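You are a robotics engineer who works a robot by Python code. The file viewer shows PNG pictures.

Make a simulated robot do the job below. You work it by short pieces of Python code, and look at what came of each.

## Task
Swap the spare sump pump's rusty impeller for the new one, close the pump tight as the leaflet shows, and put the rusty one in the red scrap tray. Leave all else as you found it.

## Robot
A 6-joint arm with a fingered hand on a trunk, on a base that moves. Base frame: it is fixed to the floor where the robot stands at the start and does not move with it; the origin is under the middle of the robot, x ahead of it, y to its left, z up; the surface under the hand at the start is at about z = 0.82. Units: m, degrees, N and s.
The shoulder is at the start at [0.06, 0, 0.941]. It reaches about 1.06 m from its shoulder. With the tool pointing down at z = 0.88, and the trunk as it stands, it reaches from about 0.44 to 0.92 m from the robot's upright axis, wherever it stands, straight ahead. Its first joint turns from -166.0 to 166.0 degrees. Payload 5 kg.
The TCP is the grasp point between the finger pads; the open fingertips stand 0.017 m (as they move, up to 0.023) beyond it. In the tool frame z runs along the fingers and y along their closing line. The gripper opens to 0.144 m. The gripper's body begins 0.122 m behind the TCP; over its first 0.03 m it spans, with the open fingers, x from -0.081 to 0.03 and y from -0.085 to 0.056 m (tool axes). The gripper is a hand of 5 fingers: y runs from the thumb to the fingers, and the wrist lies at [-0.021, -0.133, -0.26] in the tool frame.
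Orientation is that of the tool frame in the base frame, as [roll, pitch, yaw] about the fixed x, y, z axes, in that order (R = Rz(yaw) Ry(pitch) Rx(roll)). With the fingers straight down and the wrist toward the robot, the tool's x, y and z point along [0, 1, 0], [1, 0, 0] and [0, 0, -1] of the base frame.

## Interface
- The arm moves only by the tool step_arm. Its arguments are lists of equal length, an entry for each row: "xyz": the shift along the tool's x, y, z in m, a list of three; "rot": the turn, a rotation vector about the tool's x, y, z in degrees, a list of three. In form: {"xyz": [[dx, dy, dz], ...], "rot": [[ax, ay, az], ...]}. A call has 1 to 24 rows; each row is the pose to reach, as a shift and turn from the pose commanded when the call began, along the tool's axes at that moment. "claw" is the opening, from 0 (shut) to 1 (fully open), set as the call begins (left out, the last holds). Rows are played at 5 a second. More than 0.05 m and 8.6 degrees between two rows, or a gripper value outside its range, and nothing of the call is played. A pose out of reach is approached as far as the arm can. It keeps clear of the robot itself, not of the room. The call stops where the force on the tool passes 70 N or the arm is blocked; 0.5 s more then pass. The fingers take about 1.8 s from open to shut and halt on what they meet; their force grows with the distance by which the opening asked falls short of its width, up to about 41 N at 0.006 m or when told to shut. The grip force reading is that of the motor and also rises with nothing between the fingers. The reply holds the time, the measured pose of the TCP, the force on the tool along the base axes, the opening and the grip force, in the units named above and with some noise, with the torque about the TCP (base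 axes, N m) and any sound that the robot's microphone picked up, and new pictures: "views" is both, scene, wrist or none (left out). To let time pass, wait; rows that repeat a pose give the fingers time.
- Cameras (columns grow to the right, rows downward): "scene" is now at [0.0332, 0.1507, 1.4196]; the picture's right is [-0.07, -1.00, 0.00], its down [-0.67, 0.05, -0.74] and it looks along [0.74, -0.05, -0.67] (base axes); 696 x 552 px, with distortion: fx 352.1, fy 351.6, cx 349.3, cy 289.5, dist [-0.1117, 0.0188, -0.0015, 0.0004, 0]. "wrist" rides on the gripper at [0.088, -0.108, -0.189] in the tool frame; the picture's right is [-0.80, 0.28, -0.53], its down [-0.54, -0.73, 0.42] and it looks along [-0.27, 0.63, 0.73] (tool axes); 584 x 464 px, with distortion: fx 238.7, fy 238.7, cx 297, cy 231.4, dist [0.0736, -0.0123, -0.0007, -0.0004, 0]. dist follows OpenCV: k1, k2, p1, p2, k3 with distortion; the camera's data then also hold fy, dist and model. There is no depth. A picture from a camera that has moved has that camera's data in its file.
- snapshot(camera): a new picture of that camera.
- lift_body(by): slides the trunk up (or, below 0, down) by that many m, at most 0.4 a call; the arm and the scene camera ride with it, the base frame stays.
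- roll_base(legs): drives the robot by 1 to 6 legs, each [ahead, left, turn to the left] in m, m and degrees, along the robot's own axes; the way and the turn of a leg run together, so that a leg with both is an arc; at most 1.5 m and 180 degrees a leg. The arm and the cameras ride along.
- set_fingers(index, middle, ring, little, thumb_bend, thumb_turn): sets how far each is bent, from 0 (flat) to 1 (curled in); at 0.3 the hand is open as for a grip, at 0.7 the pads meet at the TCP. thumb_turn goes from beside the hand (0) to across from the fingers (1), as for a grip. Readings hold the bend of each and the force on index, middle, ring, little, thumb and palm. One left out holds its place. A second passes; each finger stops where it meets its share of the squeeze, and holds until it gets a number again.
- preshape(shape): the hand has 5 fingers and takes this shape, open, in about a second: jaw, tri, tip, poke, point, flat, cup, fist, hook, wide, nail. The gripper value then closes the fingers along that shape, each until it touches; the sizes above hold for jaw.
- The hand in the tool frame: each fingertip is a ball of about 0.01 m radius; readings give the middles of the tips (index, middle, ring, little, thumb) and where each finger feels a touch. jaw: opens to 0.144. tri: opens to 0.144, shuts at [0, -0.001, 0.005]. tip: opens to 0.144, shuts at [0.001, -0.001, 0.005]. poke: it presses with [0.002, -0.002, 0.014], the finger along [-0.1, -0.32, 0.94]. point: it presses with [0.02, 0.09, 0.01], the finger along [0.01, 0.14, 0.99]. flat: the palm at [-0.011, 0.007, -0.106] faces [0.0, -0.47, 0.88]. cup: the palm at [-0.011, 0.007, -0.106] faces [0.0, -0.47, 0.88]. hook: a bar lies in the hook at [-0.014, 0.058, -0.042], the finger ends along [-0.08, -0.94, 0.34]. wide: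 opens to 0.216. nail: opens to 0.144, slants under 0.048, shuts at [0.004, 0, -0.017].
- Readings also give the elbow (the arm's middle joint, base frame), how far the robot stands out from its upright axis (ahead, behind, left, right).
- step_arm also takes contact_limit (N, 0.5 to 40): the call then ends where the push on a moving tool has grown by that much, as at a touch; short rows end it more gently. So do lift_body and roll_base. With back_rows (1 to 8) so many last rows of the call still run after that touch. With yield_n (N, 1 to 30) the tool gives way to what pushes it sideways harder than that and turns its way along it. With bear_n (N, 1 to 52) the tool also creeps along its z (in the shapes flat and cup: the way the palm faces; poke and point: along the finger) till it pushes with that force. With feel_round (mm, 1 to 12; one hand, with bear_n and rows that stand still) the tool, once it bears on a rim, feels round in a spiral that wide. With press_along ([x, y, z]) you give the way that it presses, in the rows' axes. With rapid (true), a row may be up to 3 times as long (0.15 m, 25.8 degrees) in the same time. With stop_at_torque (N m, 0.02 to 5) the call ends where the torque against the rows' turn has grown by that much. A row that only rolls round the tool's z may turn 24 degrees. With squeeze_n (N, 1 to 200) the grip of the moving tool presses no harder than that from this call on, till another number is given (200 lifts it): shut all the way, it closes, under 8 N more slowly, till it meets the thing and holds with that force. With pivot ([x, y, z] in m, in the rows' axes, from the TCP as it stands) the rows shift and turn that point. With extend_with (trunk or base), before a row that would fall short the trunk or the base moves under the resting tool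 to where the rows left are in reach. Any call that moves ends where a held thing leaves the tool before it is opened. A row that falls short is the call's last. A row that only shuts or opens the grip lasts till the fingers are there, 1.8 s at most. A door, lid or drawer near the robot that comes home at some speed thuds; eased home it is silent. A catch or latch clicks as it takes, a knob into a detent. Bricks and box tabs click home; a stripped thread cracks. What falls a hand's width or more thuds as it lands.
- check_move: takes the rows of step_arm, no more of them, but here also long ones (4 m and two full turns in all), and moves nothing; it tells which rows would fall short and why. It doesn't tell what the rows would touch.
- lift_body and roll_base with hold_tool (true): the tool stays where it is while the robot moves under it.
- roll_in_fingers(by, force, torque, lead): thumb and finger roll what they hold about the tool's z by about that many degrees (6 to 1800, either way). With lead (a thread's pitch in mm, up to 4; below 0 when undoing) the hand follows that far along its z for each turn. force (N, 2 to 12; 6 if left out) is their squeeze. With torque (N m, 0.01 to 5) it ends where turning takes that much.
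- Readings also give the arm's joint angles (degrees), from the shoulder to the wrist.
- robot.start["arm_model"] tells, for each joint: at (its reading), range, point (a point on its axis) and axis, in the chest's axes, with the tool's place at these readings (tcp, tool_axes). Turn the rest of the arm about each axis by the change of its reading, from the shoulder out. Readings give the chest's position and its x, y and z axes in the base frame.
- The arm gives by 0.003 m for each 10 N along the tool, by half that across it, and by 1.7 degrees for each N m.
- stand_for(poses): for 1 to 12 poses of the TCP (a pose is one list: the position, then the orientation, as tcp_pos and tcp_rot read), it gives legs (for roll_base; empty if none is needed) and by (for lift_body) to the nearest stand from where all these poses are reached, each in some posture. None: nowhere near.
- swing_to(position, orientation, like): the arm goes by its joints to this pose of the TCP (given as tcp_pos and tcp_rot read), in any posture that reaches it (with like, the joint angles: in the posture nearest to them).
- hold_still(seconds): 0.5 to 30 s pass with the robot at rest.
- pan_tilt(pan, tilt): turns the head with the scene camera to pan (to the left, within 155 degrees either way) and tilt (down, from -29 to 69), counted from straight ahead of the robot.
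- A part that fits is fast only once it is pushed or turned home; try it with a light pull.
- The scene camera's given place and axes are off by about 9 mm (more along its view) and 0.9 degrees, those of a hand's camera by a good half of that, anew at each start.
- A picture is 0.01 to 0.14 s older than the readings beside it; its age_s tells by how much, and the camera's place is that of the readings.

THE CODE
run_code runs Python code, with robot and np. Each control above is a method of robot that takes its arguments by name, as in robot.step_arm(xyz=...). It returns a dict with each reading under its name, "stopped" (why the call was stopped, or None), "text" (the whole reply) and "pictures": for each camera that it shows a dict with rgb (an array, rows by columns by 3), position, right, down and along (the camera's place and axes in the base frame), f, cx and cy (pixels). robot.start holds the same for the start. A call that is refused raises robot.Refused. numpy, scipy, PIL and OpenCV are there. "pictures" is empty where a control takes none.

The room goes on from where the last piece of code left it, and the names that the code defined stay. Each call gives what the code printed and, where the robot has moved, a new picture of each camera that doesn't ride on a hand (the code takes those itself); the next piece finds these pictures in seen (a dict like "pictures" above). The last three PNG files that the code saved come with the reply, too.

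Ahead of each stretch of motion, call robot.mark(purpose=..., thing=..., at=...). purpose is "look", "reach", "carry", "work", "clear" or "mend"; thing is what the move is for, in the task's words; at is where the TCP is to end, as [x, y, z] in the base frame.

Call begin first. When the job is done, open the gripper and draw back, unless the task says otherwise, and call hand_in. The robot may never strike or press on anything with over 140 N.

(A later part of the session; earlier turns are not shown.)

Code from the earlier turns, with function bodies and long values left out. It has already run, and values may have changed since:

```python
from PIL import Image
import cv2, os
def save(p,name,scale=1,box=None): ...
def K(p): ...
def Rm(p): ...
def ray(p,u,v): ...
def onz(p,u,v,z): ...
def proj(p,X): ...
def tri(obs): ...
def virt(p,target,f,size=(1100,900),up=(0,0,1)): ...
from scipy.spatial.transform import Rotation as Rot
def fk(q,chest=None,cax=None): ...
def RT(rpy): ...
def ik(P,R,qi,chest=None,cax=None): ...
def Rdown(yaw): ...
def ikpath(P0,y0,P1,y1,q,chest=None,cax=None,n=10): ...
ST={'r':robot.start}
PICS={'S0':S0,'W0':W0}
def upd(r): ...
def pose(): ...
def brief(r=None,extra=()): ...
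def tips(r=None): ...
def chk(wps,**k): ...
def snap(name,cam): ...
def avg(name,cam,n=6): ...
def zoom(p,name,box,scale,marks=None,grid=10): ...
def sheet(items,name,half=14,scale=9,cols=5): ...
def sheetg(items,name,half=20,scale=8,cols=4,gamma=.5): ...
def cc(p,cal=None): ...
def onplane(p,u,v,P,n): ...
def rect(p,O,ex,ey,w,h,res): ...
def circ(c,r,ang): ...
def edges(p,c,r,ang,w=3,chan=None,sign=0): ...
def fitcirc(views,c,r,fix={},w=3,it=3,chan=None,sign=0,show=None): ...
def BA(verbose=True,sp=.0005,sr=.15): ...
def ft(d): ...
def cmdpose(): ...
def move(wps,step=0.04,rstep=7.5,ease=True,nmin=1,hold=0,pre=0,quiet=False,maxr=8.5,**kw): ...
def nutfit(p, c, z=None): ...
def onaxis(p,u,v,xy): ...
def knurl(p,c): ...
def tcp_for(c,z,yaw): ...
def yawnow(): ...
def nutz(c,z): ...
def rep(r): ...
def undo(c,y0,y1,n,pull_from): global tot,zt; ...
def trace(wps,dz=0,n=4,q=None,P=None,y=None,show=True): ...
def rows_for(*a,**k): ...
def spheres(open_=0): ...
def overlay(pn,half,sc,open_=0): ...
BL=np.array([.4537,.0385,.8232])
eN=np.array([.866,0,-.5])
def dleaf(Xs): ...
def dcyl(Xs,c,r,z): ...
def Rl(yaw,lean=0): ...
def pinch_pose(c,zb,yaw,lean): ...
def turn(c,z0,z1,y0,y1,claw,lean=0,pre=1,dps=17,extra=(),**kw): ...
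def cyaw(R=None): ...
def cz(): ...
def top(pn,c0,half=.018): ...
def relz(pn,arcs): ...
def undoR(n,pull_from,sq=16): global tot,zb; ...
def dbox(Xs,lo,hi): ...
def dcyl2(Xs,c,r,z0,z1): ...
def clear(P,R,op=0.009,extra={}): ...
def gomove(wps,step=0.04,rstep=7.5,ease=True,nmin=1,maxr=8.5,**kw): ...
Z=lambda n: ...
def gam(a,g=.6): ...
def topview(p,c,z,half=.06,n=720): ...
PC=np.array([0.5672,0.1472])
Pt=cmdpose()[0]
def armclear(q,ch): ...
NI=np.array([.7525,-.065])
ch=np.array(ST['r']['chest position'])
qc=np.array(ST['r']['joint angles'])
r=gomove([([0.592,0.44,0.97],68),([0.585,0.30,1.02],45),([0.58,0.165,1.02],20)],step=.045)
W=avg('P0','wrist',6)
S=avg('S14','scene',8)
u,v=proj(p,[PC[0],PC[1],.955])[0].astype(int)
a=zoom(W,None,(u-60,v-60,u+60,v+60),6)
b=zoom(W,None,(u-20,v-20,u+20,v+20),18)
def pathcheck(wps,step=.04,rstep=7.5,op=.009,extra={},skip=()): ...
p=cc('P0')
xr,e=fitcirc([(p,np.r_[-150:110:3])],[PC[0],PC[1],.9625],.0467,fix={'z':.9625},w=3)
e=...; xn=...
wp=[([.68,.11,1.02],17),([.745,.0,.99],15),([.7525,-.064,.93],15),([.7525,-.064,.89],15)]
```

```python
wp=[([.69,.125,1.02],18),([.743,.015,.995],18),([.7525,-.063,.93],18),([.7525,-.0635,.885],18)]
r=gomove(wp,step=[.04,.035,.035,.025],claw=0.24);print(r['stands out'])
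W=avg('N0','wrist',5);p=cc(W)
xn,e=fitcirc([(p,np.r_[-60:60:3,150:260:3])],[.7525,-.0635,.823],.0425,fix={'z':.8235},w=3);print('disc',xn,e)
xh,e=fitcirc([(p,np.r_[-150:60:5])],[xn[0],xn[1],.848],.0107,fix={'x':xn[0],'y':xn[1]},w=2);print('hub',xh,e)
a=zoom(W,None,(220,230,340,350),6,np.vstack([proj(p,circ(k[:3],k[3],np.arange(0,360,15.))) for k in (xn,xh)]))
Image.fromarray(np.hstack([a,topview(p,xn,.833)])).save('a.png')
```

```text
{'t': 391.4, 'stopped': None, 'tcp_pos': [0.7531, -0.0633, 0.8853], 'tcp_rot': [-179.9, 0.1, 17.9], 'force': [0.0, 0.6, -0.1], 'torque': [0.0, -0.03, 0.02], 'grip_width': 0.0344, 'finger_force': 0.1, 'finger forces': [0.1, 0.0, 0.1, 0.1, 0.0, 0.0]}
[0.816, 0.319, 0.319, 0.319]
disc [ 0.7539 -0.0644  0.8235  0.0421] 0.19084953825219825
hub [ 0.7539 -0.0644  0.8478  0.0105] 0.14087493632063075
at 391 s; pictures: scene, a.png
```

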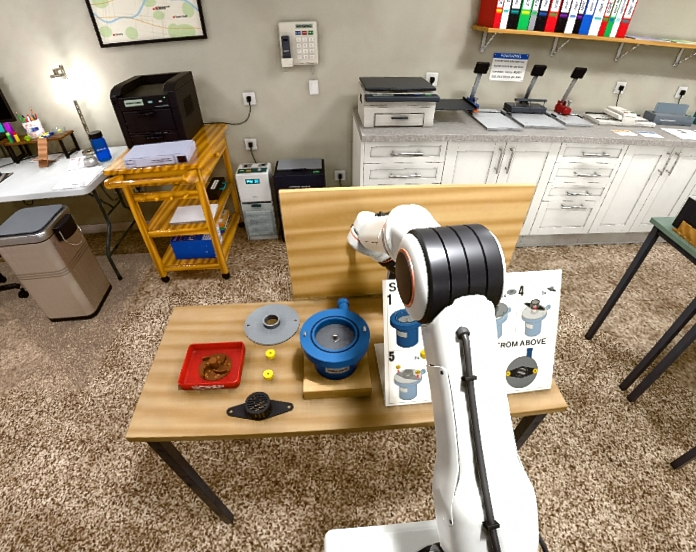

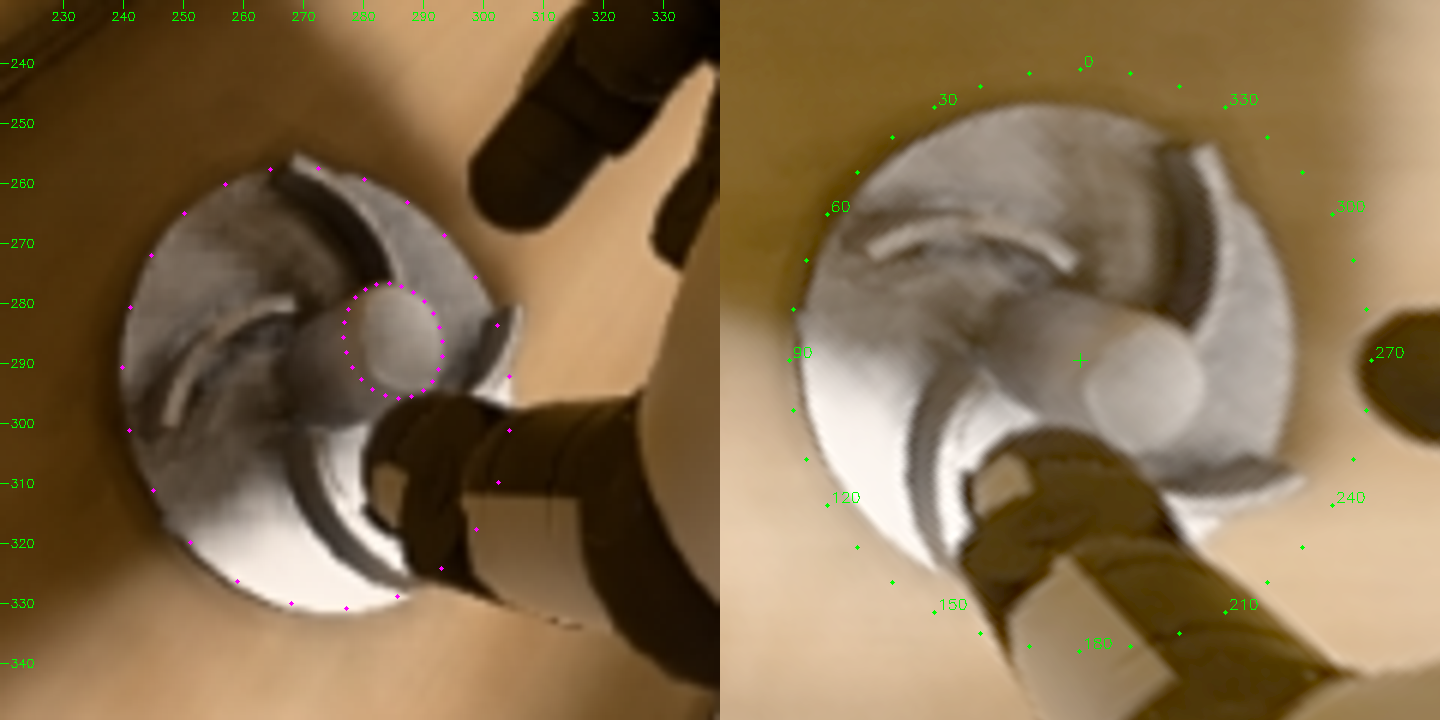

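```python
p10=cc('W10');rb=onz(p10,188.5,264.5,.825);rt=onplane(p10,251.5,160,BL+.006*eN,eN);print('rib',rb,rt,'base corner',onz(p10,200,319,.823))
sp=tri([(cc('W10'),187,399),(cc('W9'),338,427),(cc('P0'),239.5,216.5)]);print('spout end',sp)
def dseg(Xs,a,b):
    a=np.array(a);b=np.array(b);t=np.clip((Xs-a)@(b-a)/((b-a)@(b-a)),0,1);return np.linalg.norm(Xs-a-np.outer(t,b-a),axis=1)
def clear(P,R,op=0.009,extra={}):
    cam=np.array([.088,-.108,-.189]);br=np.array([-.0,-.10,-.225])
    s=np.vstack([spheres(op),[np.r_[cam,.021],np.r_[(cam+br)/2,.015],[-.021,-.09,-.205,.05],[-.021,-.133,-.26,.055]]]);Xs=s[:,:3]@R.T+P
    d={'leaf':dleaf(Xs),'head':dcyl2(Xs,PC,.081,.925,.967),'block':dbox(Xs,[.487,.067,.82],[.648,.228,.854]),'tray':dbox(Xs,[.525,.385,.82],[.66,.54,.846]),'part':dbox(Xs,[.85,-.6,.82],[.87,.268,1.178]),
       'spout':dseg(Xs,[.63,.12,.945],[.70,.12,.945])-.016,'rib':dseg(Xs,rb,rt)-.003}
    d.update({k:f(Xs) for k,f in extra.items()})
    return {k:round(float((v-s[:,3]).min()),3) for k,v in d.items()}
NI=np.array([.7535,-.064]);ch=np.array(ST['r']['chest position']);qc=np.array(ST['r']['joint angles'])
for y in (-25,-20,-15,-10,50,55,60,65):
    for lean in ((10,15,20,25) if y<0 else (-10,-15,-20,-25,-30)):
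        P,R=pinch_pose(NI,.841,y,lean);q,e=ik(P,R,qc,ch);c=clear(P,R);a=armclear(q,ch);c['armleaf']=a[0]
        k=sorted(c,key=c.get)[:3];print(y,lean,q.round(0),[(i,c[i]) for i in k])
```

```text
rib [ 0.6338 -0.0394  0.825 ] [ 0.5876 -0.0235  1.043 ] base corner [0.6432 0.0426 0.823 ]
spout end (array([0.6839, 0.1191, 0.9441]), [array([-2.2, -1.3]), array([ 0.6, -3.3]), array([-0.9, -0.3])])
-25 10 [ -7.  55.   0.  63. -65.  94. 110.] [('part', -0.017), ('rib', 0.038), ('armleaf', 0.039)]
-25 15 [ -8.  53.   0.  69. -66.  88. 119.] [('part', -0.001), ('rib', 0.028), ('armleaf', 0.035)]
-25 20 [ -9.  51.   0.  75. -68.  83. 128.] [('part', 0.016), ('rib', 0.018), ('armleaf', 0.031)]
-25 25 [-10.  49.   0.  79. -71.  79. 137.] [('rib', 0.009), ('armleaf', 0.027), ('spout', 0.03)]
-20 10 [ -7.  53.   0.  67. -65.  89. 110.] [('part', -0.01), ('armleaf', 0.038), ('rib', 0.041)]
-20 15 [ -8.  50.   0.  73. -66.  83. 119.] [('part', 0.007), ('rib', 0.03), ('armleaf', 0.032)]
-20 20 [ -9.  48.   0.  79. -68.  78. 128.] [('rib', 0.019), ('part', 0.024), ('armleaf', 0.025)]
-20 25 [-10.  47.   0.  83. -72.  74. 138.] [('rib', 0.009), ('armleaf', 0.021), ('spout', 0.034)]
-15 10 [ -7.  51.   0.  71. -64.  83. 110.] [('part', -0.003), ('armleaf', 0.035), ('rib', 0.043)]
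-15 15 [ -8.  48.   0.  77. -66.  77. 119.] [('part', 0.015), ('armleaf', 0.027), ('rib', 0.031)]
-15 20 [ -9.  46.   0.  83. -69.  72. 129.] [('rib', 0.019), ('armleaf', 0.019), ('part', 0.032)]
-15 25 [ -9.  45.   0.  87. -73.  68. 138.] [('rib', 0.008), ('armleaf', 0.013), ('leaf', 0.022)]
-10 10 [ -7.  49.   0.  75. -65.  78. 110.] [('part', 0.005), ('armleaf', 0.03), ('rib', 0.044)]
-10 15 [ -7.  46.   0.  81. -67.  72. 119.] [('armleaf', 0.021), ('part', 0.023), ('rib', 0.03)]
-10 20 [ -8.  44.   0.  86. -70.  67. 129.] [('armleaf', 0.011), ('rib', 0.017), ('leaf', 0.018)]
-10 25 [ -9.  43.   0.  91. -74.  63. 139.] [('armleaf', 0.004), ('rib', 0.005), ('leaf', 0.006)]
50 -10 [ -4.  41.   0.  87. -65.  48.  65.] [('leaf', 0.009), ('armleaf', 0.013), ('part', 0.027)]
50 -15 [ -5.  44.   0.  83. -66.  55.  61.] [('armleaf', 0.019), ('part', 0.022), ('leaf', 0.024)]
50 -20 [ -7.  47.   0.  79. -69.  61.  56.] [('part', 0.017), ('armleaf', 0.025), ('leaf', 0.041)]
50 -25 [ -8.  50.   0.  74. -71.  68.  51.] [('part', 0.013), ('armleaf', 0.031), ('spout', 0.046)]
50 -30 [ -9.  53.   0.  69. -74.  75.  46.] [('part', 0.009), ('armleaf', 0.035), ('spout', 0.049)]
55 -10 [ -3.  40.   0.  89. -64.  43.  64.] [('leaf', 0.001), ('armleaf', 0.008), ('part', 0.026)]
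55 -15 [ -5.  42.   0.  86. -67.  50.  60.] [('leaf', 0.013), ('armleaf', 0.013), ('part', 0.022)]
55 -20 [ -6.  45.   0.  82. -69.  56.  56.] [('part', 0.018), ('armleaf', 0.019), ('leaf', 0.028)]
55 -25 [ -8.  48.   0.  78. -72.  62.  52.] [('part', 0.014), ('armleaf', 0.026), ('spout', 0.031)]
55 -30 [ -9.  51.   0.  74. -75.  69.  47.] [('part', 0.01), ('armleaf', 0.032), ('spout', 0.033)]
60 -10 [ -2.  39.   0.  91. -64.  38.  62.] [('leaf', -0.006), ('armleaf', 0.003), ('part', 0.026)]
60 -15 [ -4.  41.   0.  88. -67.  45.  59.] [('leaf', 0.003), ('armleaf', 0.008), ('part', 0.023)]
60 -20 [ -6.  43.   0.  85. -70.  51.  56.] [('armleaf', 0.012), ('leaf', 0.016), ('part', 0.019)]
60 -25 [ -8.  46.   0.  82. -73.  57.  52.] [('part', 0.015), ('spout', 0.018), ('armleaf', 0.019)]
60 -30 [ -9.  49.   0.  78. -76.  63.  48.] [('part', 0.012), ('spout', 0.018), ('armleaf', 0.026)]
65 -10 [ -1.  38.   0.  93. -63.  33.  59.] [('leaf', -0.012), ('armleaf', -0.002), ('part', 0.026)]
65 -15 [ -3.  40.   0.  91. -67.  40.  57.] [('leaf', -0.005), ('armleaf', 0.002), ('part', 0.023)]
65 -20 [ -5.  42.   0.  88. -70.  46.  55.] [('leaf', 0.004), ('armleaf', 0.006), ('spout', 0.015)]
65 -25 [ -7.  44.   0.  85. -74.  52.  52.] [('spout', 0.006), ('armleaf', 0.012), ('part', 0.017)]
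65 -30 [ -9.  46.   0.  82. -77.  58.  49.] [('spout', 0.003), ('part', 0.015), ('armleaf', 0.02)]
at 391 s; pictures: none, as the robot has not moved
```

```python
p=cc('P0');print([onz(p,u/2,v/2,.82).round(4) for u,v in ((32,431),(300,349),(614,243))])
wp=[pinch_pose(NI+[-.001,0],.878,40,-15),pinch_pose(NI,.866,56,-23)]
pathcheck(wp,step=.012,rstep=7)
print(clear(*pinch_pose(NI,.841,56,-23)))
```

```text
[array([0.8486, 0.2668, 0.82  ]), array([0.8464, 0.1095, 0.82  ]), array([ 0.8427, -0.3992,  0.82  ])]
[ 0.752 -0.064  0.885] [ -5.  42.   0.  80. -63.  68.  80.] part 0.027 leaf 0.048 arm (0.051, 0.089)
[ 0.753 -0.064  0.884] [ -5.  43.   0.  79. -64.  68.  74.] part 0.03 leaf 0.052 arm (0.055, 0.083)
[ 0.753 -0.064  0.884] [ -6.  43.   0.  78. -64.  68.  68.] part 0.033 leaf 0.056 arm (0.057, 0.077)
[ 0.754 -0.065  0.883] [ -6.  44.   0.  77. -65.  68.  62.] part 0.029 leaf 0.058 arm (0.057, 0.072)
[ 0.754 -0.065  0.882] [ -6.  44.   0.  77. -66.  67.  57.] part 0.023 leaf 0.058 arm (0.055, 0.068)
[ 0.755 -0.064  0.879] [ -7.  44.   0.  78. -67.  64.  54.] part 0.019 leaf 0.052 arm (0.049, 0.066)
[ 0.755 -0.064  0.873] [ -7.  44.   0.  80. -69.  62.  52.] part 0.017 leaf 0.046 arm (0.043, 0.065)
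[ 0.755 -0.064  0.87 ] [ -7.  44.   0.  80. -70.  61.  51.] part 0.016 leaf 0.042 arm (0.039, 0.065)
{'leaf': 0.036, 'head': 0.078, 'block': 0.108, 'tray': 0.288, 'part': 0.016, 'spout': 0.029, 'rib': 0.082}
at 391 s; pictures: scene
```

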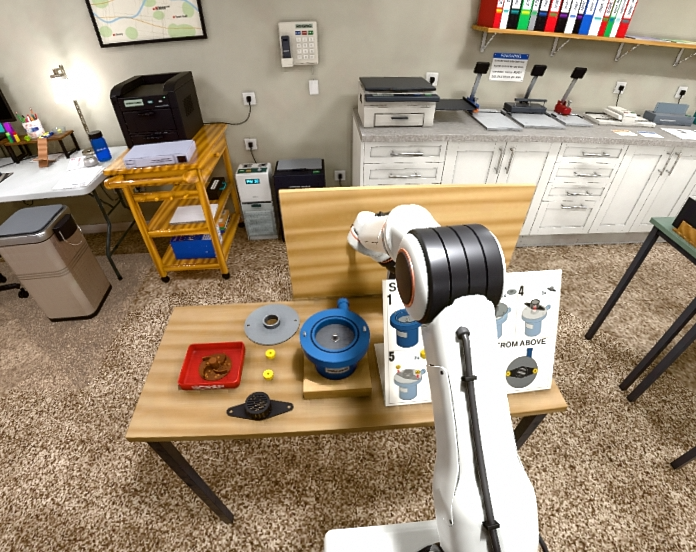

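```python
r=gomove(wp,step=.012,rstep=7);print(r['stands out'])
W=avg('N1','wrist',4);p=cc(W)
xn,e=fitcirc([(p,np.r_[0:50:3,90:230:3])],[NI[0],NI[1],.8235],.0421,fix={'z':.8235},w=3);print('disc',xn,e)
xh,e=fitcirc([(p,np.r_[-120:60:5])],[NI[0],NI[1],.848],.0105,fix={'z':.848,'r':.0105},w=3);print('hub',xh,e)
zoom(W,'a.png',(220,230,340,350),7,np.vstack([proj(p,circ(k[:3],k[3],np.arange(0,360,15.))) for k in (xn,xh)]))
```

```text
{'t': 394.0, 'stopped': None, 'tcp_pos': [0.7555, -0.0644, 0.8711], 'tcp_rot': [180.0, 23.2, 55.8], 'force': [-0.7, 0.8, 0.4], 'torque': [0.01, -0.01, 0.03], 'grip_width': 0.0344, 'finger_force': 0.1, 'finger forces': [0.1, 0.1, 0.0, 0.1, 0.0, 0.0]}
[0.841, 0.319, 0.319, 0.319]
disc [ 0.7531 -0.0619  0.8235  0.042 ] 0.08817107941461312
hub [ 0.7518 -0.0632  0.848   0.0105] 0.5602114228523829
at 394 s; pictures: scene, a.png
```

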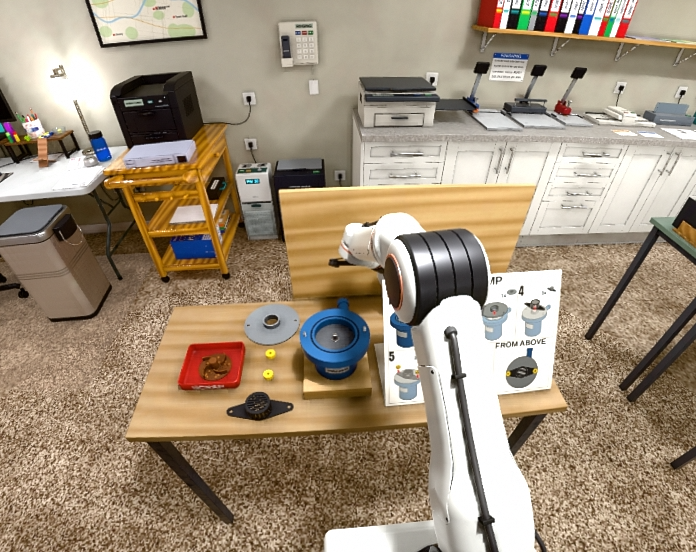

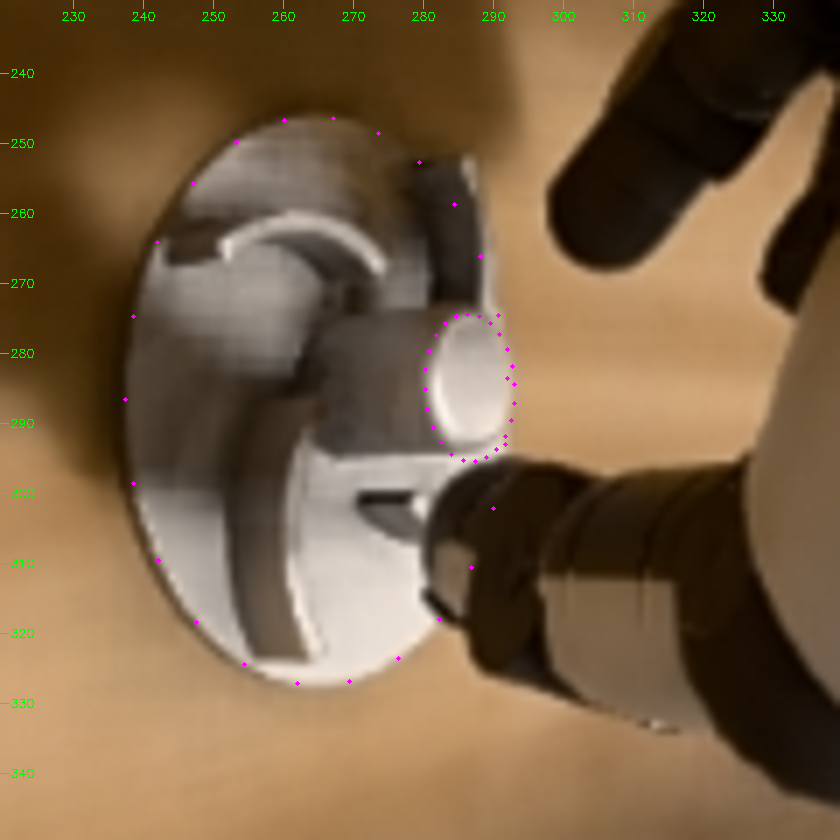

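```python
xn,e=fitcirc([(cc('N1'),np.r_[0:50:3,90:230:3]),(cc('N0'),np.r_[-60:60:3,150:260:3])],[NI[0],NI[1],.8235],.0421,w=3);print('disc',xn,e)
NI=np.array([.7530,-.0632])
r=gomove([pinch_pose(NI,.8395,56,-23)],step=.005,contact_limit=3)
if not r['stopped']:
    r=upd(robot.step_arm(**Z(5),claw=0.0,squeeze_n=24));brief(r,('touch','fingertips'))
W=avg('N2','wrist',4);zoom(W,'a.png',(230,220,350,340),7)
```

```text
disc [ 0.753  -0.0668  0.8189  0.0429] 0.1746443139981872
{'t': 396.0, 'stopped': "stopped in row 7: the force on the tool changed by as much as was asked; the commanded pose now lies on the row's line, as far along as the tool got", 'tcp_pos': [0.7561, -0.064, 0.8509], 'tcp_rot': [180.0, 23.2, 55.8], 'force': [-0.2, -2.1, 0.9], 'torque': [0.03, 0.05, 0.01], 'grip_width': 0.0345, 'finger_force': 0.1, 'finger forces': [0.1, 0.1, 0.0, 0.1, 1.6, 0.0]}
at 396 s; pictures: scene, a.png
```

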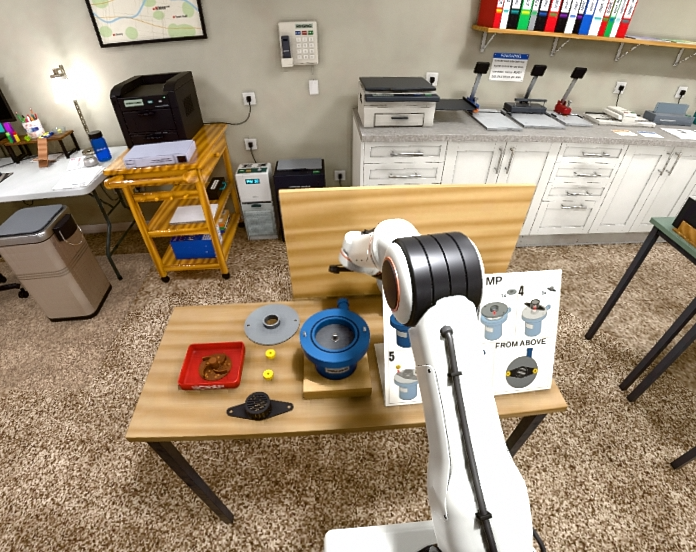

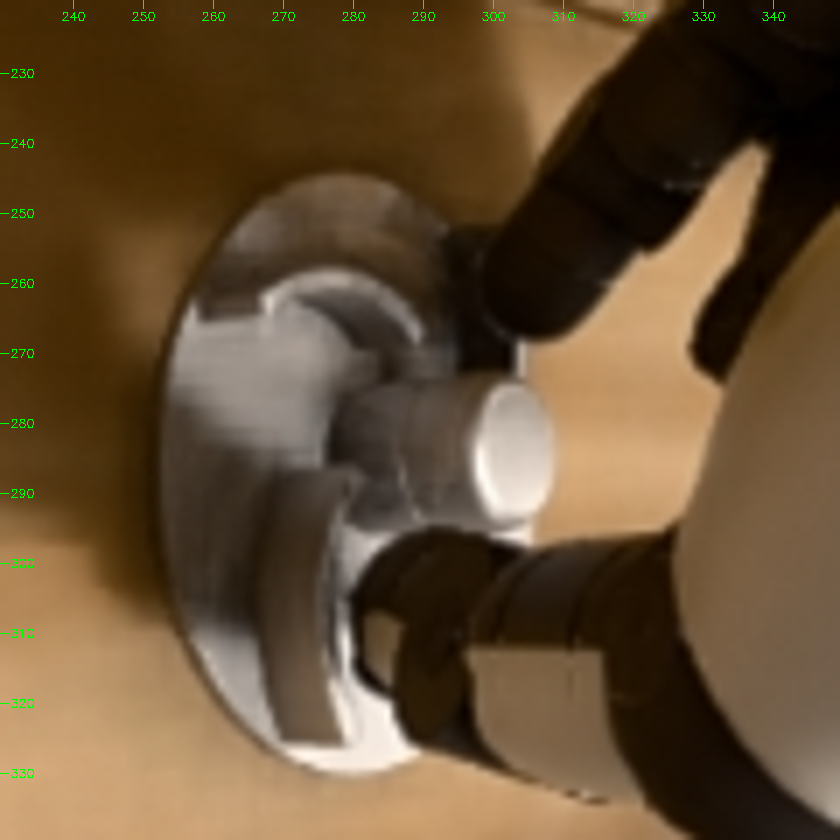

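```python
r=ST['r'];print(r.get('touch'),tips()[[0,4]],r['stands out'])
P,R=pose();tc=np.array(r['touch'][4])@R.T+P;print('touch base',tc)
p=cc('N2')
xn,e=fitcirc([(p,np.r_[0:50:3,70:190:3])],[NI[0],NI[1],.8235],.0421,fix={'z':.8225},w=3);print('disc',xn,e)
xh,e=fitcirc([(p,np.r_[0:360:6])],[NI[0],NI[1],.848],.0095,fix={'z':.848},w=2);print('hub',xh,e)
a=topview(p,xn,.835);
for X_ in list(tips()[[0,4]])+[tc]: cv2.circle(a,(int(360-(X_[1]-xn[1])*6000),int(360-(X_[0]-xn[0])*6000)),60 if X_ is not tc else 4,(255,0,255),1)
Image.fromarray(a).save('a.png')
```

```text
[None, None, None, None, [0.0049, -0.0356, 0.0138]] [[ 0.7782 -0.0811  0.8469]
 [ 0.7315 -0.0496  0.8475]] [0.842, 0.319, 0.319, 0.319]
touch base [ 0.7261 -0.0448  0.8363]
disc [ 0.7531 -0.0646  0.8225  0.0426] 0.12900937876222884
hub [ 0.7522 -0.0652  0.848   0.0098] 0.18727776007367067
at 396 s; pictures: a.png
```

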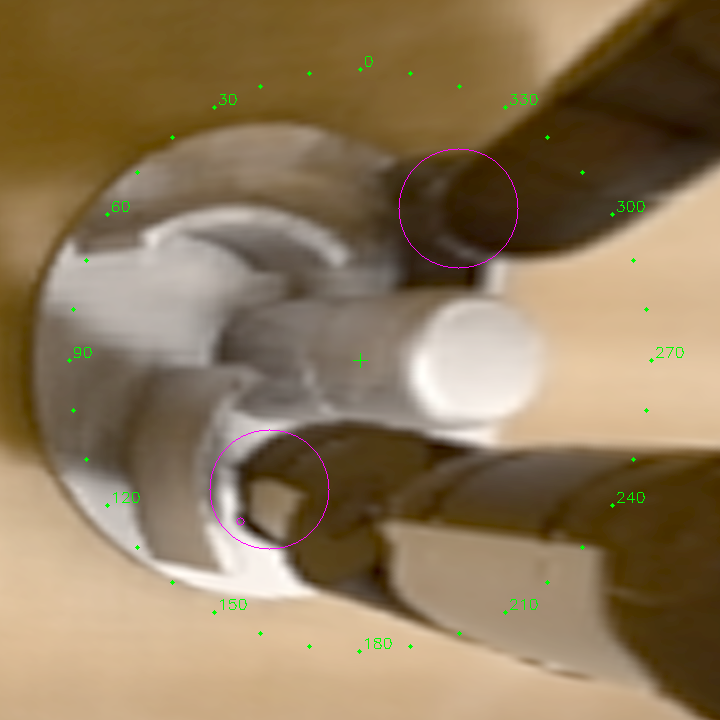

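```python
NI=np.array([.7526,-.0646])
print(clear(*pinch_pose(NI,.841,60,-23.5),op=.003))
r=gomove([pinch_pose(NI,.848,60,-23.5)],claw=0.175,rstep=3,hold=1);print(r['fingertips'],r.get('touch'))
r=gomove([pinch_pose(NI,.8405,60,-23.5)],step=.003,contact_limit=3,ease=False);print(r.get('touch'))
if tips()[[0,4],2].max()<0.8455:
    r=upd(robot.step_arm(**Z(5),claw=0.0,squeeze_n=24));brief(r,('touch','fingertips'));print(tips()[[0,4]])
W=avg('N3','wrist',4);zoom(W,'a.png',(230,220,350,340),7)
```

```text
{'leaf': 0.026, 'head': 0.073, 'block': 0.107, 'tray': 0.283, 'part': 0.017, 'spout': 0.018, 'rib': 0.079}
{'t': 397.3, 'stopped': None, 'tcp_pos': [0.7561, -0.065, 0.8519], 'tcp_rot': [-179.8, 23.5, 60.2], 'force': [0.2, 0.7, -0.6], 'torque': [0.0, -0.02, -0.01], 'grip_width': 0.0246, 'finger_force': 5.9, 'finger forces': [7.8, 0.0, 0.1, 0.0, 8.1, 0.0]}
[[0.0007, 0.0175, 0.0047], [-0.012, -0.0053, -0.0749], [-0.0356, -0.0098, -0.0852], [-0.0506, -0.0097, -0.0939], [0.0016, -0.0202, 0.0032]] [[-0.0003, 0.0114, 0.005], None, None, None, [0.0007, -0.0102, 0.0035]]
{'t': 398.4, 'stopped': None, 'tcp_pos': [0.7542, -0.0643, 0.844], 'tcp_rot': [-179.7, 23.5, 60.3], 'force': [0.9, -0.6, 0.7], 'torque': [0.03, 0.0, 0.01], 'grip_width': 0.0214, 'finger_force': 0.3, 'finger forces': [0.8, 0.1, 0.0, 0.0, 0.3, 0.0]}
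[[0.0003, 0.012, 0.0063], None, None, None, None]
{'t': 399.7, 'stopped': None, 'tcp_pos': [0.7541, -0.064, 0.8438], 'tcp_rot': [-179.8, 23.5, 60.2], 'force': [0.3, -0.6, 0.2], 'torque': [0.02, -0.06, 0.01], 'grip_width': 0.0197, 'finger_force': 24.4, 'finger forces': [19.8, 0.0, 0.0, 0.1, 20.3, 0.1], 'touch': [[-0.0003, 0.0108, 0.005], None, None, None, [0.0003, -0.01, 0.0039]], 'fingertips': [[0.0011, 0.0177, 0.0052], [-0.0116, -0.0046, -0.0829], [-0.0358, -0.0058, -0.0932], [-0.0522, -0.0071, -0.1005], [-0.0003, -0.0179, 0.0032]]}
[[ 0.7689 -0.0737  0.8385]
 [ 0.7378 -0.0564  0.841 ]]
at 400 s; pictures: scene, a.png
```

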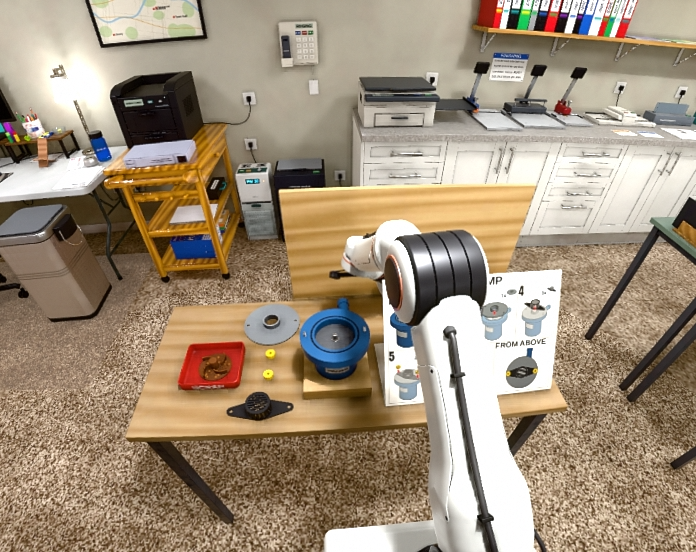

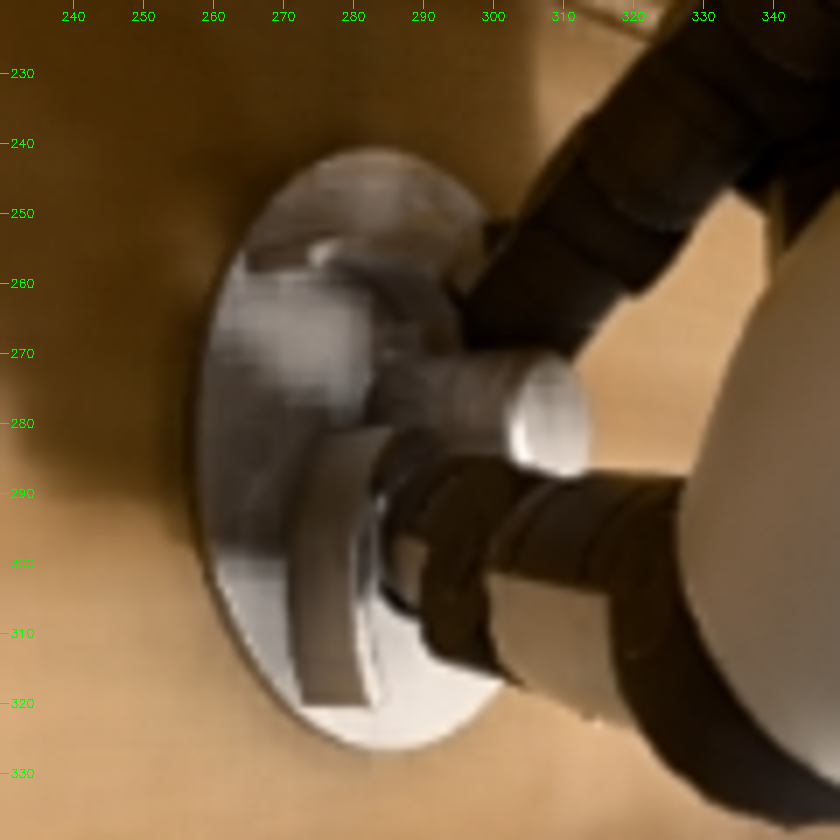

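```python
p=cc('N3')
xn,e=fitcirc([(p,np.r_[0:45:3,75:200:3])],[NI[0],NI[1],.8225],.0425,fix={'z':.8225,'r':.0425},w=3);print('disc',xn,e)
P,R=pose();HI=R.T@(xn[:3]-P);HIR=R.T.copy();print('disc centre in tool',HI)
Image.fromarray(topview(p,xn,.8355)).save('a.png')
Rh=Rl(60,-23.5)
wp=[([.754,-.063,.90],Rh),([.745,-.03,1.0],Rh),([.69,.10,1.03],Rh),([.60,.147,1.03],Rl(57,-23.5)),([.570,.1475,1.015],Rl(55,-23.5))]
pathcheck(wp,step=[.02,.035,.04,.035,.025],op=0)
```

```text
disc [ 0.7541 -0.0663  0.8225  0.0425] 0.10319714081914932
disc centre in tool [0.0066 0.0012 0.0203]
[ 0.754 -0.064  0.852] [ -7.  44.   0.  83. -71.  56.  53.] part 0.017 leaf 0.027 arm (0.021, 0.068)
[ 0.754 -0.064  0.87 ] [ -7.  43.   0.  83. -71.  57.  50.] part 0.017 leaf 0.033 arm (0.033, 0.069)
[ 0.754 -0.063  0.892] [ -7.  41.   0.  83. -69.  58.  48.] part 0.018 leaf 0.043 arm (0.046, 0.069)
[ 0.753 -0.061  0.92 ] [ -7.  39.   0.  82. -68.  60.  44.] part 0.018 leaf 0.054 arm (0.057, 0.069)
[ 0.751 -0.051  0.958] [ -8.  36.   0.  81. -67.  64.  40.] part 0.021 leaf 0.07 arm (0.074, 0.072)
[ 0.747 -0.037  0.991] [-10.  34.   0.  79. -67.  68.  36.] part 0.025 leaf 0.092 arm (0.093, 0.076)
[ 0.741 -0.017  1.007] [-11.  33.   0.  79. -67.  71.  35.] part 0.03 leaf 0.089 arm (0.1, 0.081)
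[0.729 0.02  1.018] [-15.  32.   0.  79. -68.  75.  36.] part 0.042 leaf 0.083 arm (0.102, 0.093)
[0.712 0.062 1.026] [-19.  31.   0.  79. -69.  79.  37.] part 0.059 leaf 0.083 arm (0.108, 0.11)
[0.693 0.097 1.03 ] [-23.  29.   0.  81. -70.  82.  38.] spout 0.055 leaf 0.075 arm (0.118, 0.13)
[0.668 0.119 1.03 ] [-26.  28.   0.  83. -70.  85.  41.] head 0.048 leaf 0.064 arm (0.124, 0.154)
[0.634 0.137 1.03 ] [-29.  25.   0.  88. -71.  87.  44.] head 0.048 leaf 0.054 arm (0.132, 0.187)
[0.603 0.147 1.03 ] [-31.  22.   0.  92. -71.  88.  46.] head 0.048 leaf 0.055 arm (0.138, 0.217)
[0.58  0.147 1.022] [-33.  20.   0.  96. -71.  89.  49.] head 0.041 leaf 0.057 arm (0.138, 0.239)
[0.57  0.147 1.015] [-33.  19.   0.  98. -71.  89.  51.] head 0.033 leaf 0.059 arm (0.137, 0.249)
at 400 s; pictures: scene, a.png
```

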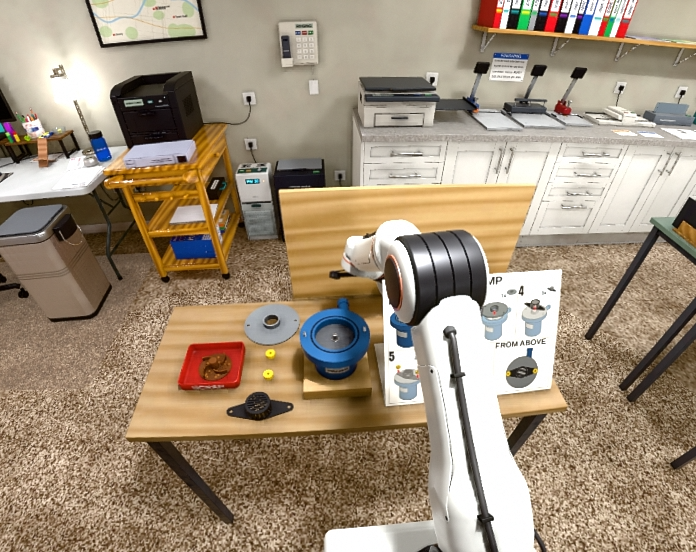

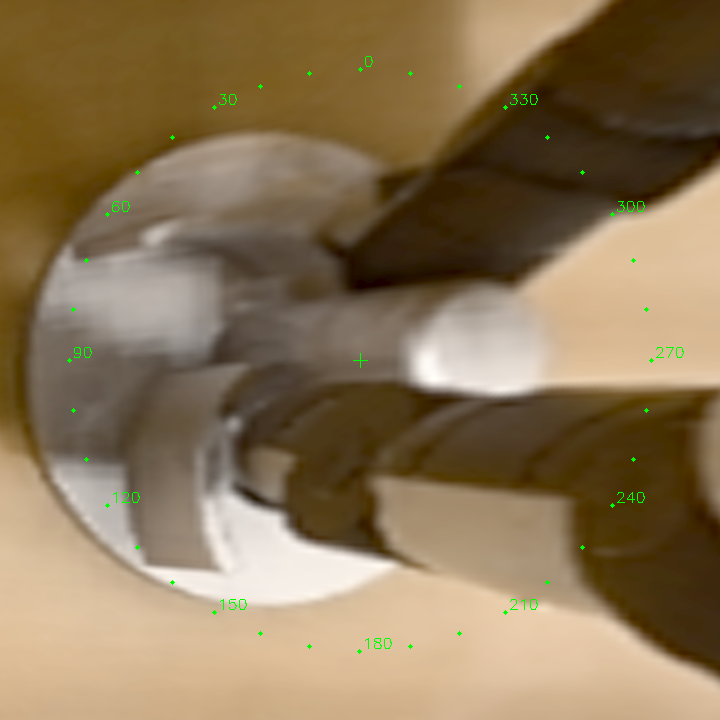

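```python
robot.mark(purpose='carry',thing='new impeller onto the pump shaft',at=[0.569,0.148,0.970])
wp[-1]=([.5695,.148,1.005],Rl(56,-23.5))
r=gomove(wp,step=[.02,.035,.04,.035,.02]);print(r.get('touch'))
W=avg('N4','wrist',5);S=avg('S15','scene',6)
Image.fromarray(np.hstack([zoom(PICS[n],None,(200,215,340,355),6) for n in ('N3','N4')])).save('a.png');zoom(S,'b.png',(295,290,375,370),10)
```

```text
{'t': 403.5, 'stopped': None, 'tcp_pos': [0.5702, 0.1491, 1.0039], 'tcp_rot': [179.8, 23.5, 55.8], 'force': [-1.2, -0.2, -2.8], 'torque': [0.03, 0.0, 0.01], 'grip_width': 0.0196, 'finger_force': 23.7, 'finger forces': [19.7, 0.1, 0.1, 0.0, 19.8, 0.0]}
[[0.0004, 0.0115, 0.0065], None, None, None, [-0.0013, -0.0102, 0.0052]]
at 403 s; pictures: scene, a.png, b.png
```

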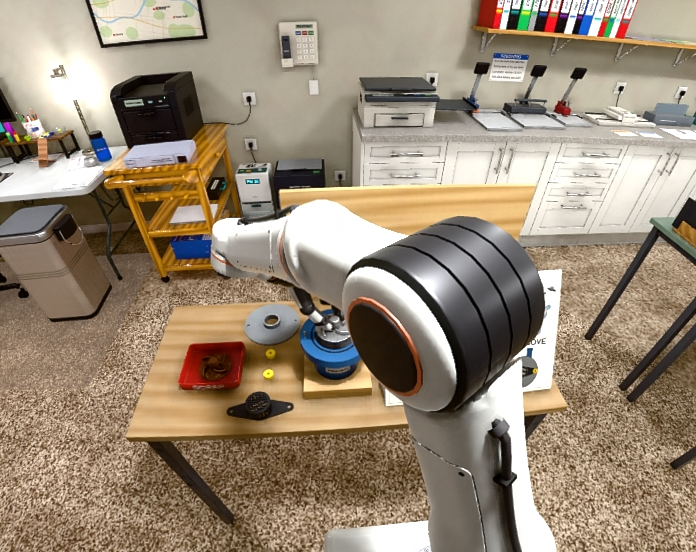

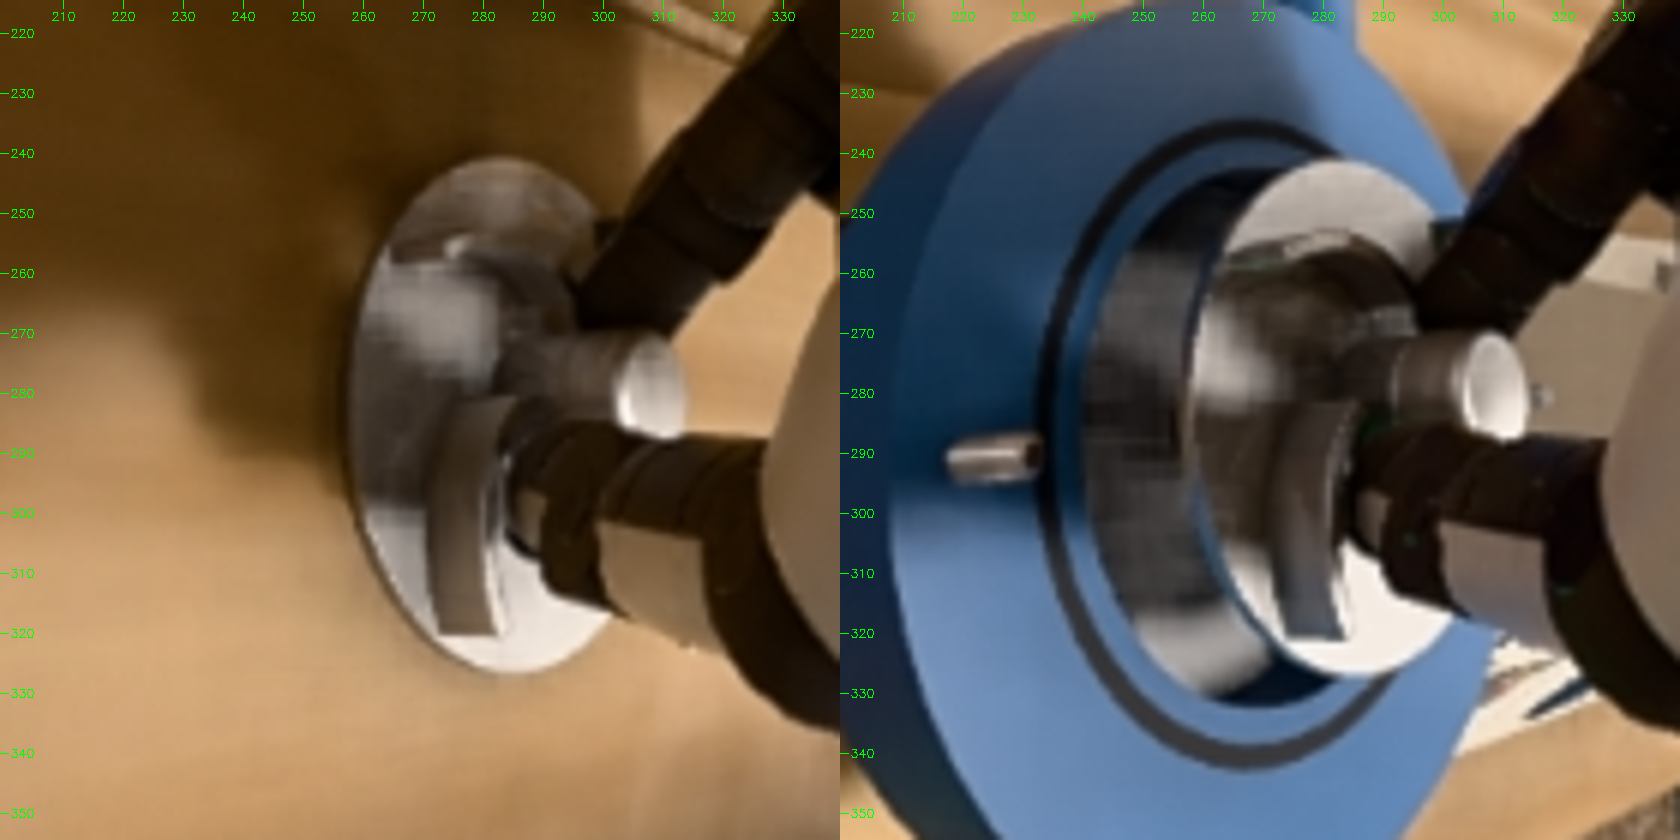

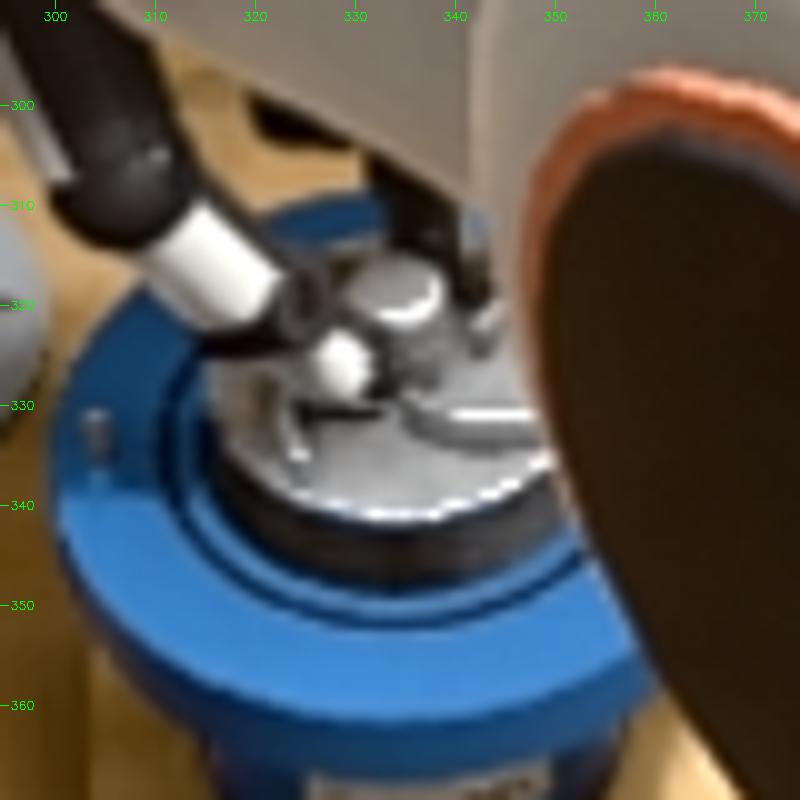

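```python
def imp_in_hand(pn,dz=-.0206):
    p=cc(pn);st=p['state'];P=np.array(st['tcp_pos']);R=RT(st['tcp_rot']);mid=P+R@[0,.0005,.0048]
    x,e=fitcirc([(p,np.r_[-5:40:3,75:195:3])],[mid[0],mid[1],P[2]+dz],.0425,fix={'z':P[2]+dz},w=2.5,chan=[1,0,0],sign=-1);return x,e,mid
p=cc('N4');x,e,mid=imp_in_hand('N4');print('disc',x,e,'pinch',mid)
xr,e=fitcirc([(p,np.r_[0:185:3])],[PC[0],PC[1],.9625],.0466,fix={'z':.9625},w=2.5,chan=[0,0,1],sign=1);print('rim',xr,e)
xg,e=fitcirc([(p,np.r_[-10:75:3,105:195:3])],[PC[0],PC[1],.9625],.0555,fix={'z':.9625},w=2,chan=[0,0,1],sign=1);print('ring',xg,e)
for n in ('I0','P0'):
    xg,e=fitcirc([(cc(n),np.r_[-40:160:3])],[PC[0],PC[1],.9625],.0555,fix={'z':.9625},w=2,chan=[0,0,1],sign=1);print(n,'ring',xg,e)
xg,e=fitcirc([(cc('I0'),np.r_[-40:160:3]),(cc('P0'),np.r_[-40:160:3]),(p,np.r_[-10:75:3,105:195:3]),(cc('S11'),np.r_[60:330:4]),(cc('S14'),np.r_[0:360:4])],[PC[0],PC[1],.9625],.0555,w=2,chan=[0,0,1],sign=1);print('ring all',xg,e)
pr=cc('I2');xr2,e=fitcirc([(pr,np.r_[0:200:3])],[PC[0],PC[1],.9625],.0466,fix={'z':.9625},w=2.5);print(xr2)
Image.fromarray(np.hstack([topview(p,x,x[2]+.0128),topview(pr,xr2,.9612)])).save('a.png')
pn=cc('N1');Image.fromarray(np.hstack([topview(pn,[.7531,-.0619],.8363),topview(cc('I0'),[.565,.1471],.9608)])).save('b.png')
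```

```text
disc [0.5682 0.148  0.9833 0.0425] 0.17955064845975494 pinch [0.5696 0.1472 0.9995]
rim [0.5661 0.1467 0.9625 0.0466] 0.12149640334199936
ring [0.5661 0.1467 0.9625 0.0556] 0.07657857524021676
I0 ring [0.5653 0.1471 0.9625 0.0555] 0.08646856016439072
P0 ring [0.5683 0.147  0.9625 0.0558] 0.010473526379899654
ring all [0.5659 0.1467 0.9623 0.0557] 0.21493110211156907
[0.566  0.1491 0.9625 0.0463]
at 403 s; pictures: a.png, b.png
```

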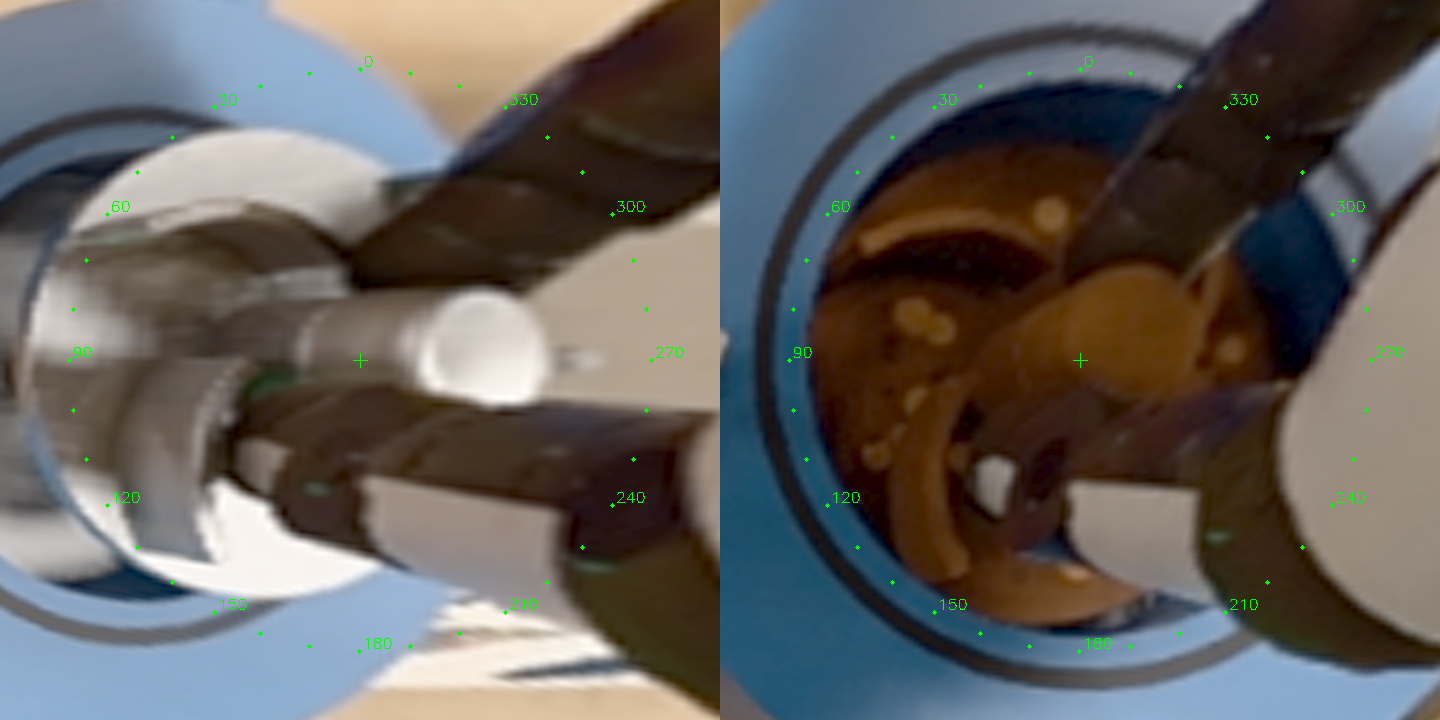

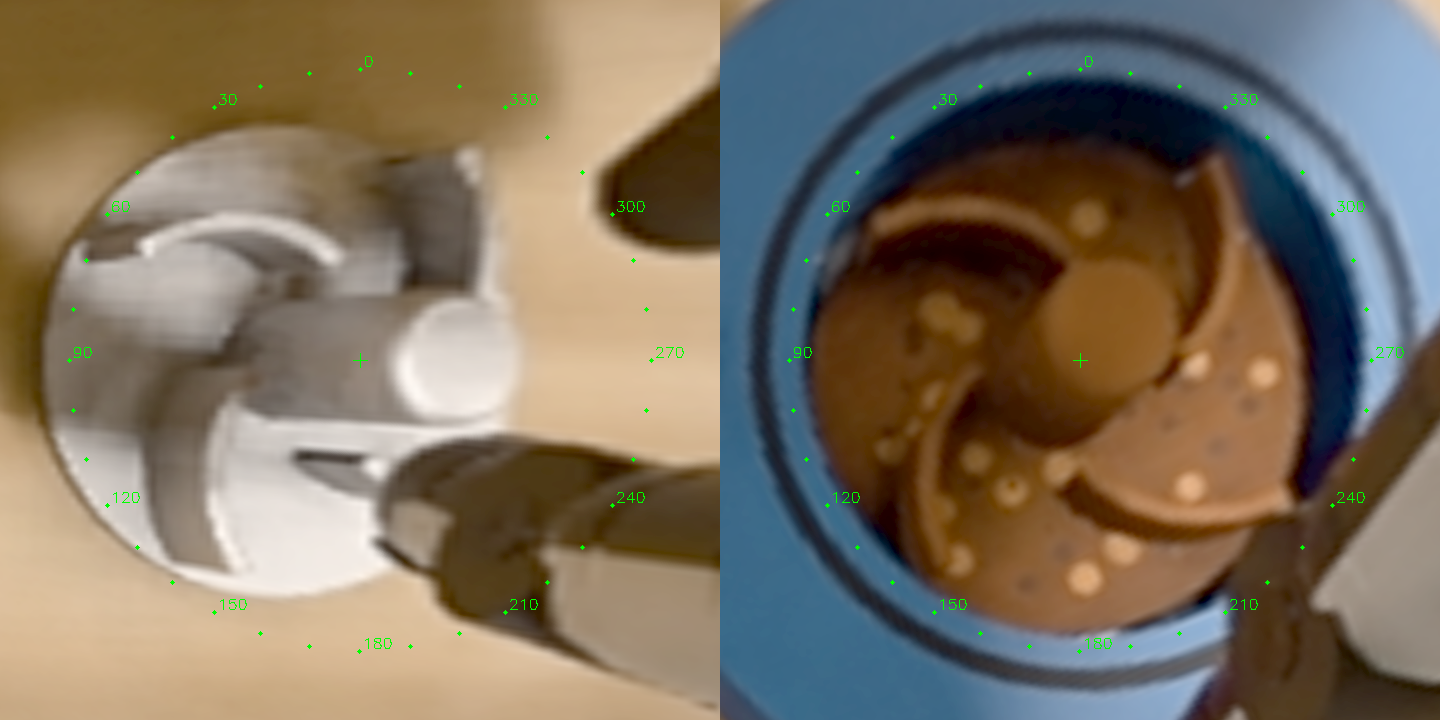

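```python
P,R=pose();Pc,Rc=cmdpose();print(P,Pc)
HP=np.array([0,.0005,.0048])
axis=(Pc+Rc@HP)[:2]+[-.0018,-.0003]+ (P-Pc)[:2]*0.5
def hub_pose(c,ztcp,yaw): R=Rl(yaw,-23.5);o=R@HP;return np.array([c[0]-o[0],c[1]-o[1],ztcp]),R
print(axis)
r=gomove([hub_pose(axis,.9895,59.5)],step=.006,rstep=2)
avg('N5','wrist',4);p=cc('N5');x,e,mid=imp_in_hand('N5');print('disc',x,e,'pinch',mid)
xg,e=fitcirc([(p,np.r_[-5:75:3,105:190:3])],[PC[0],PC[1],.9625],.0556,fix={'z':.9625},w=2,chan=[0,0,1],sign=1);print('ring',xg,e)
zoom(PICS['N5'],'a.png',(200,215,340,355),6);os.remove('b.png')
```

```text
[0.5702 0.1491 1.0039] [0.5695 0.1479 1.0049]
[0.5674 0.1463]
{'t': 404.5, 'stopped': None, 'tcp_pos': [0.5674, 0.1479, 0.9896], 'tcp_rot': [-179.6, 23.8, 59.7], 'force': [-0.3, 1.0, -2.5], 'torque': [-0.01, 0.01, 0.0], 'grip_width': 0.0195, 'finger_force': 23.9, 'finger forces': [19.2, 0.0, 0.0, 0.0, 19.4, 0.1]}
disc [0.5668 0.1473 0.969  0.0426] 0.19658508415962805 pinch [0.5668 0.146  0.9852]
ring [0.567  0.1463 0.9625 0.0559] 0.07466940732110625
at 405 s; pictures: scene, a.png
```

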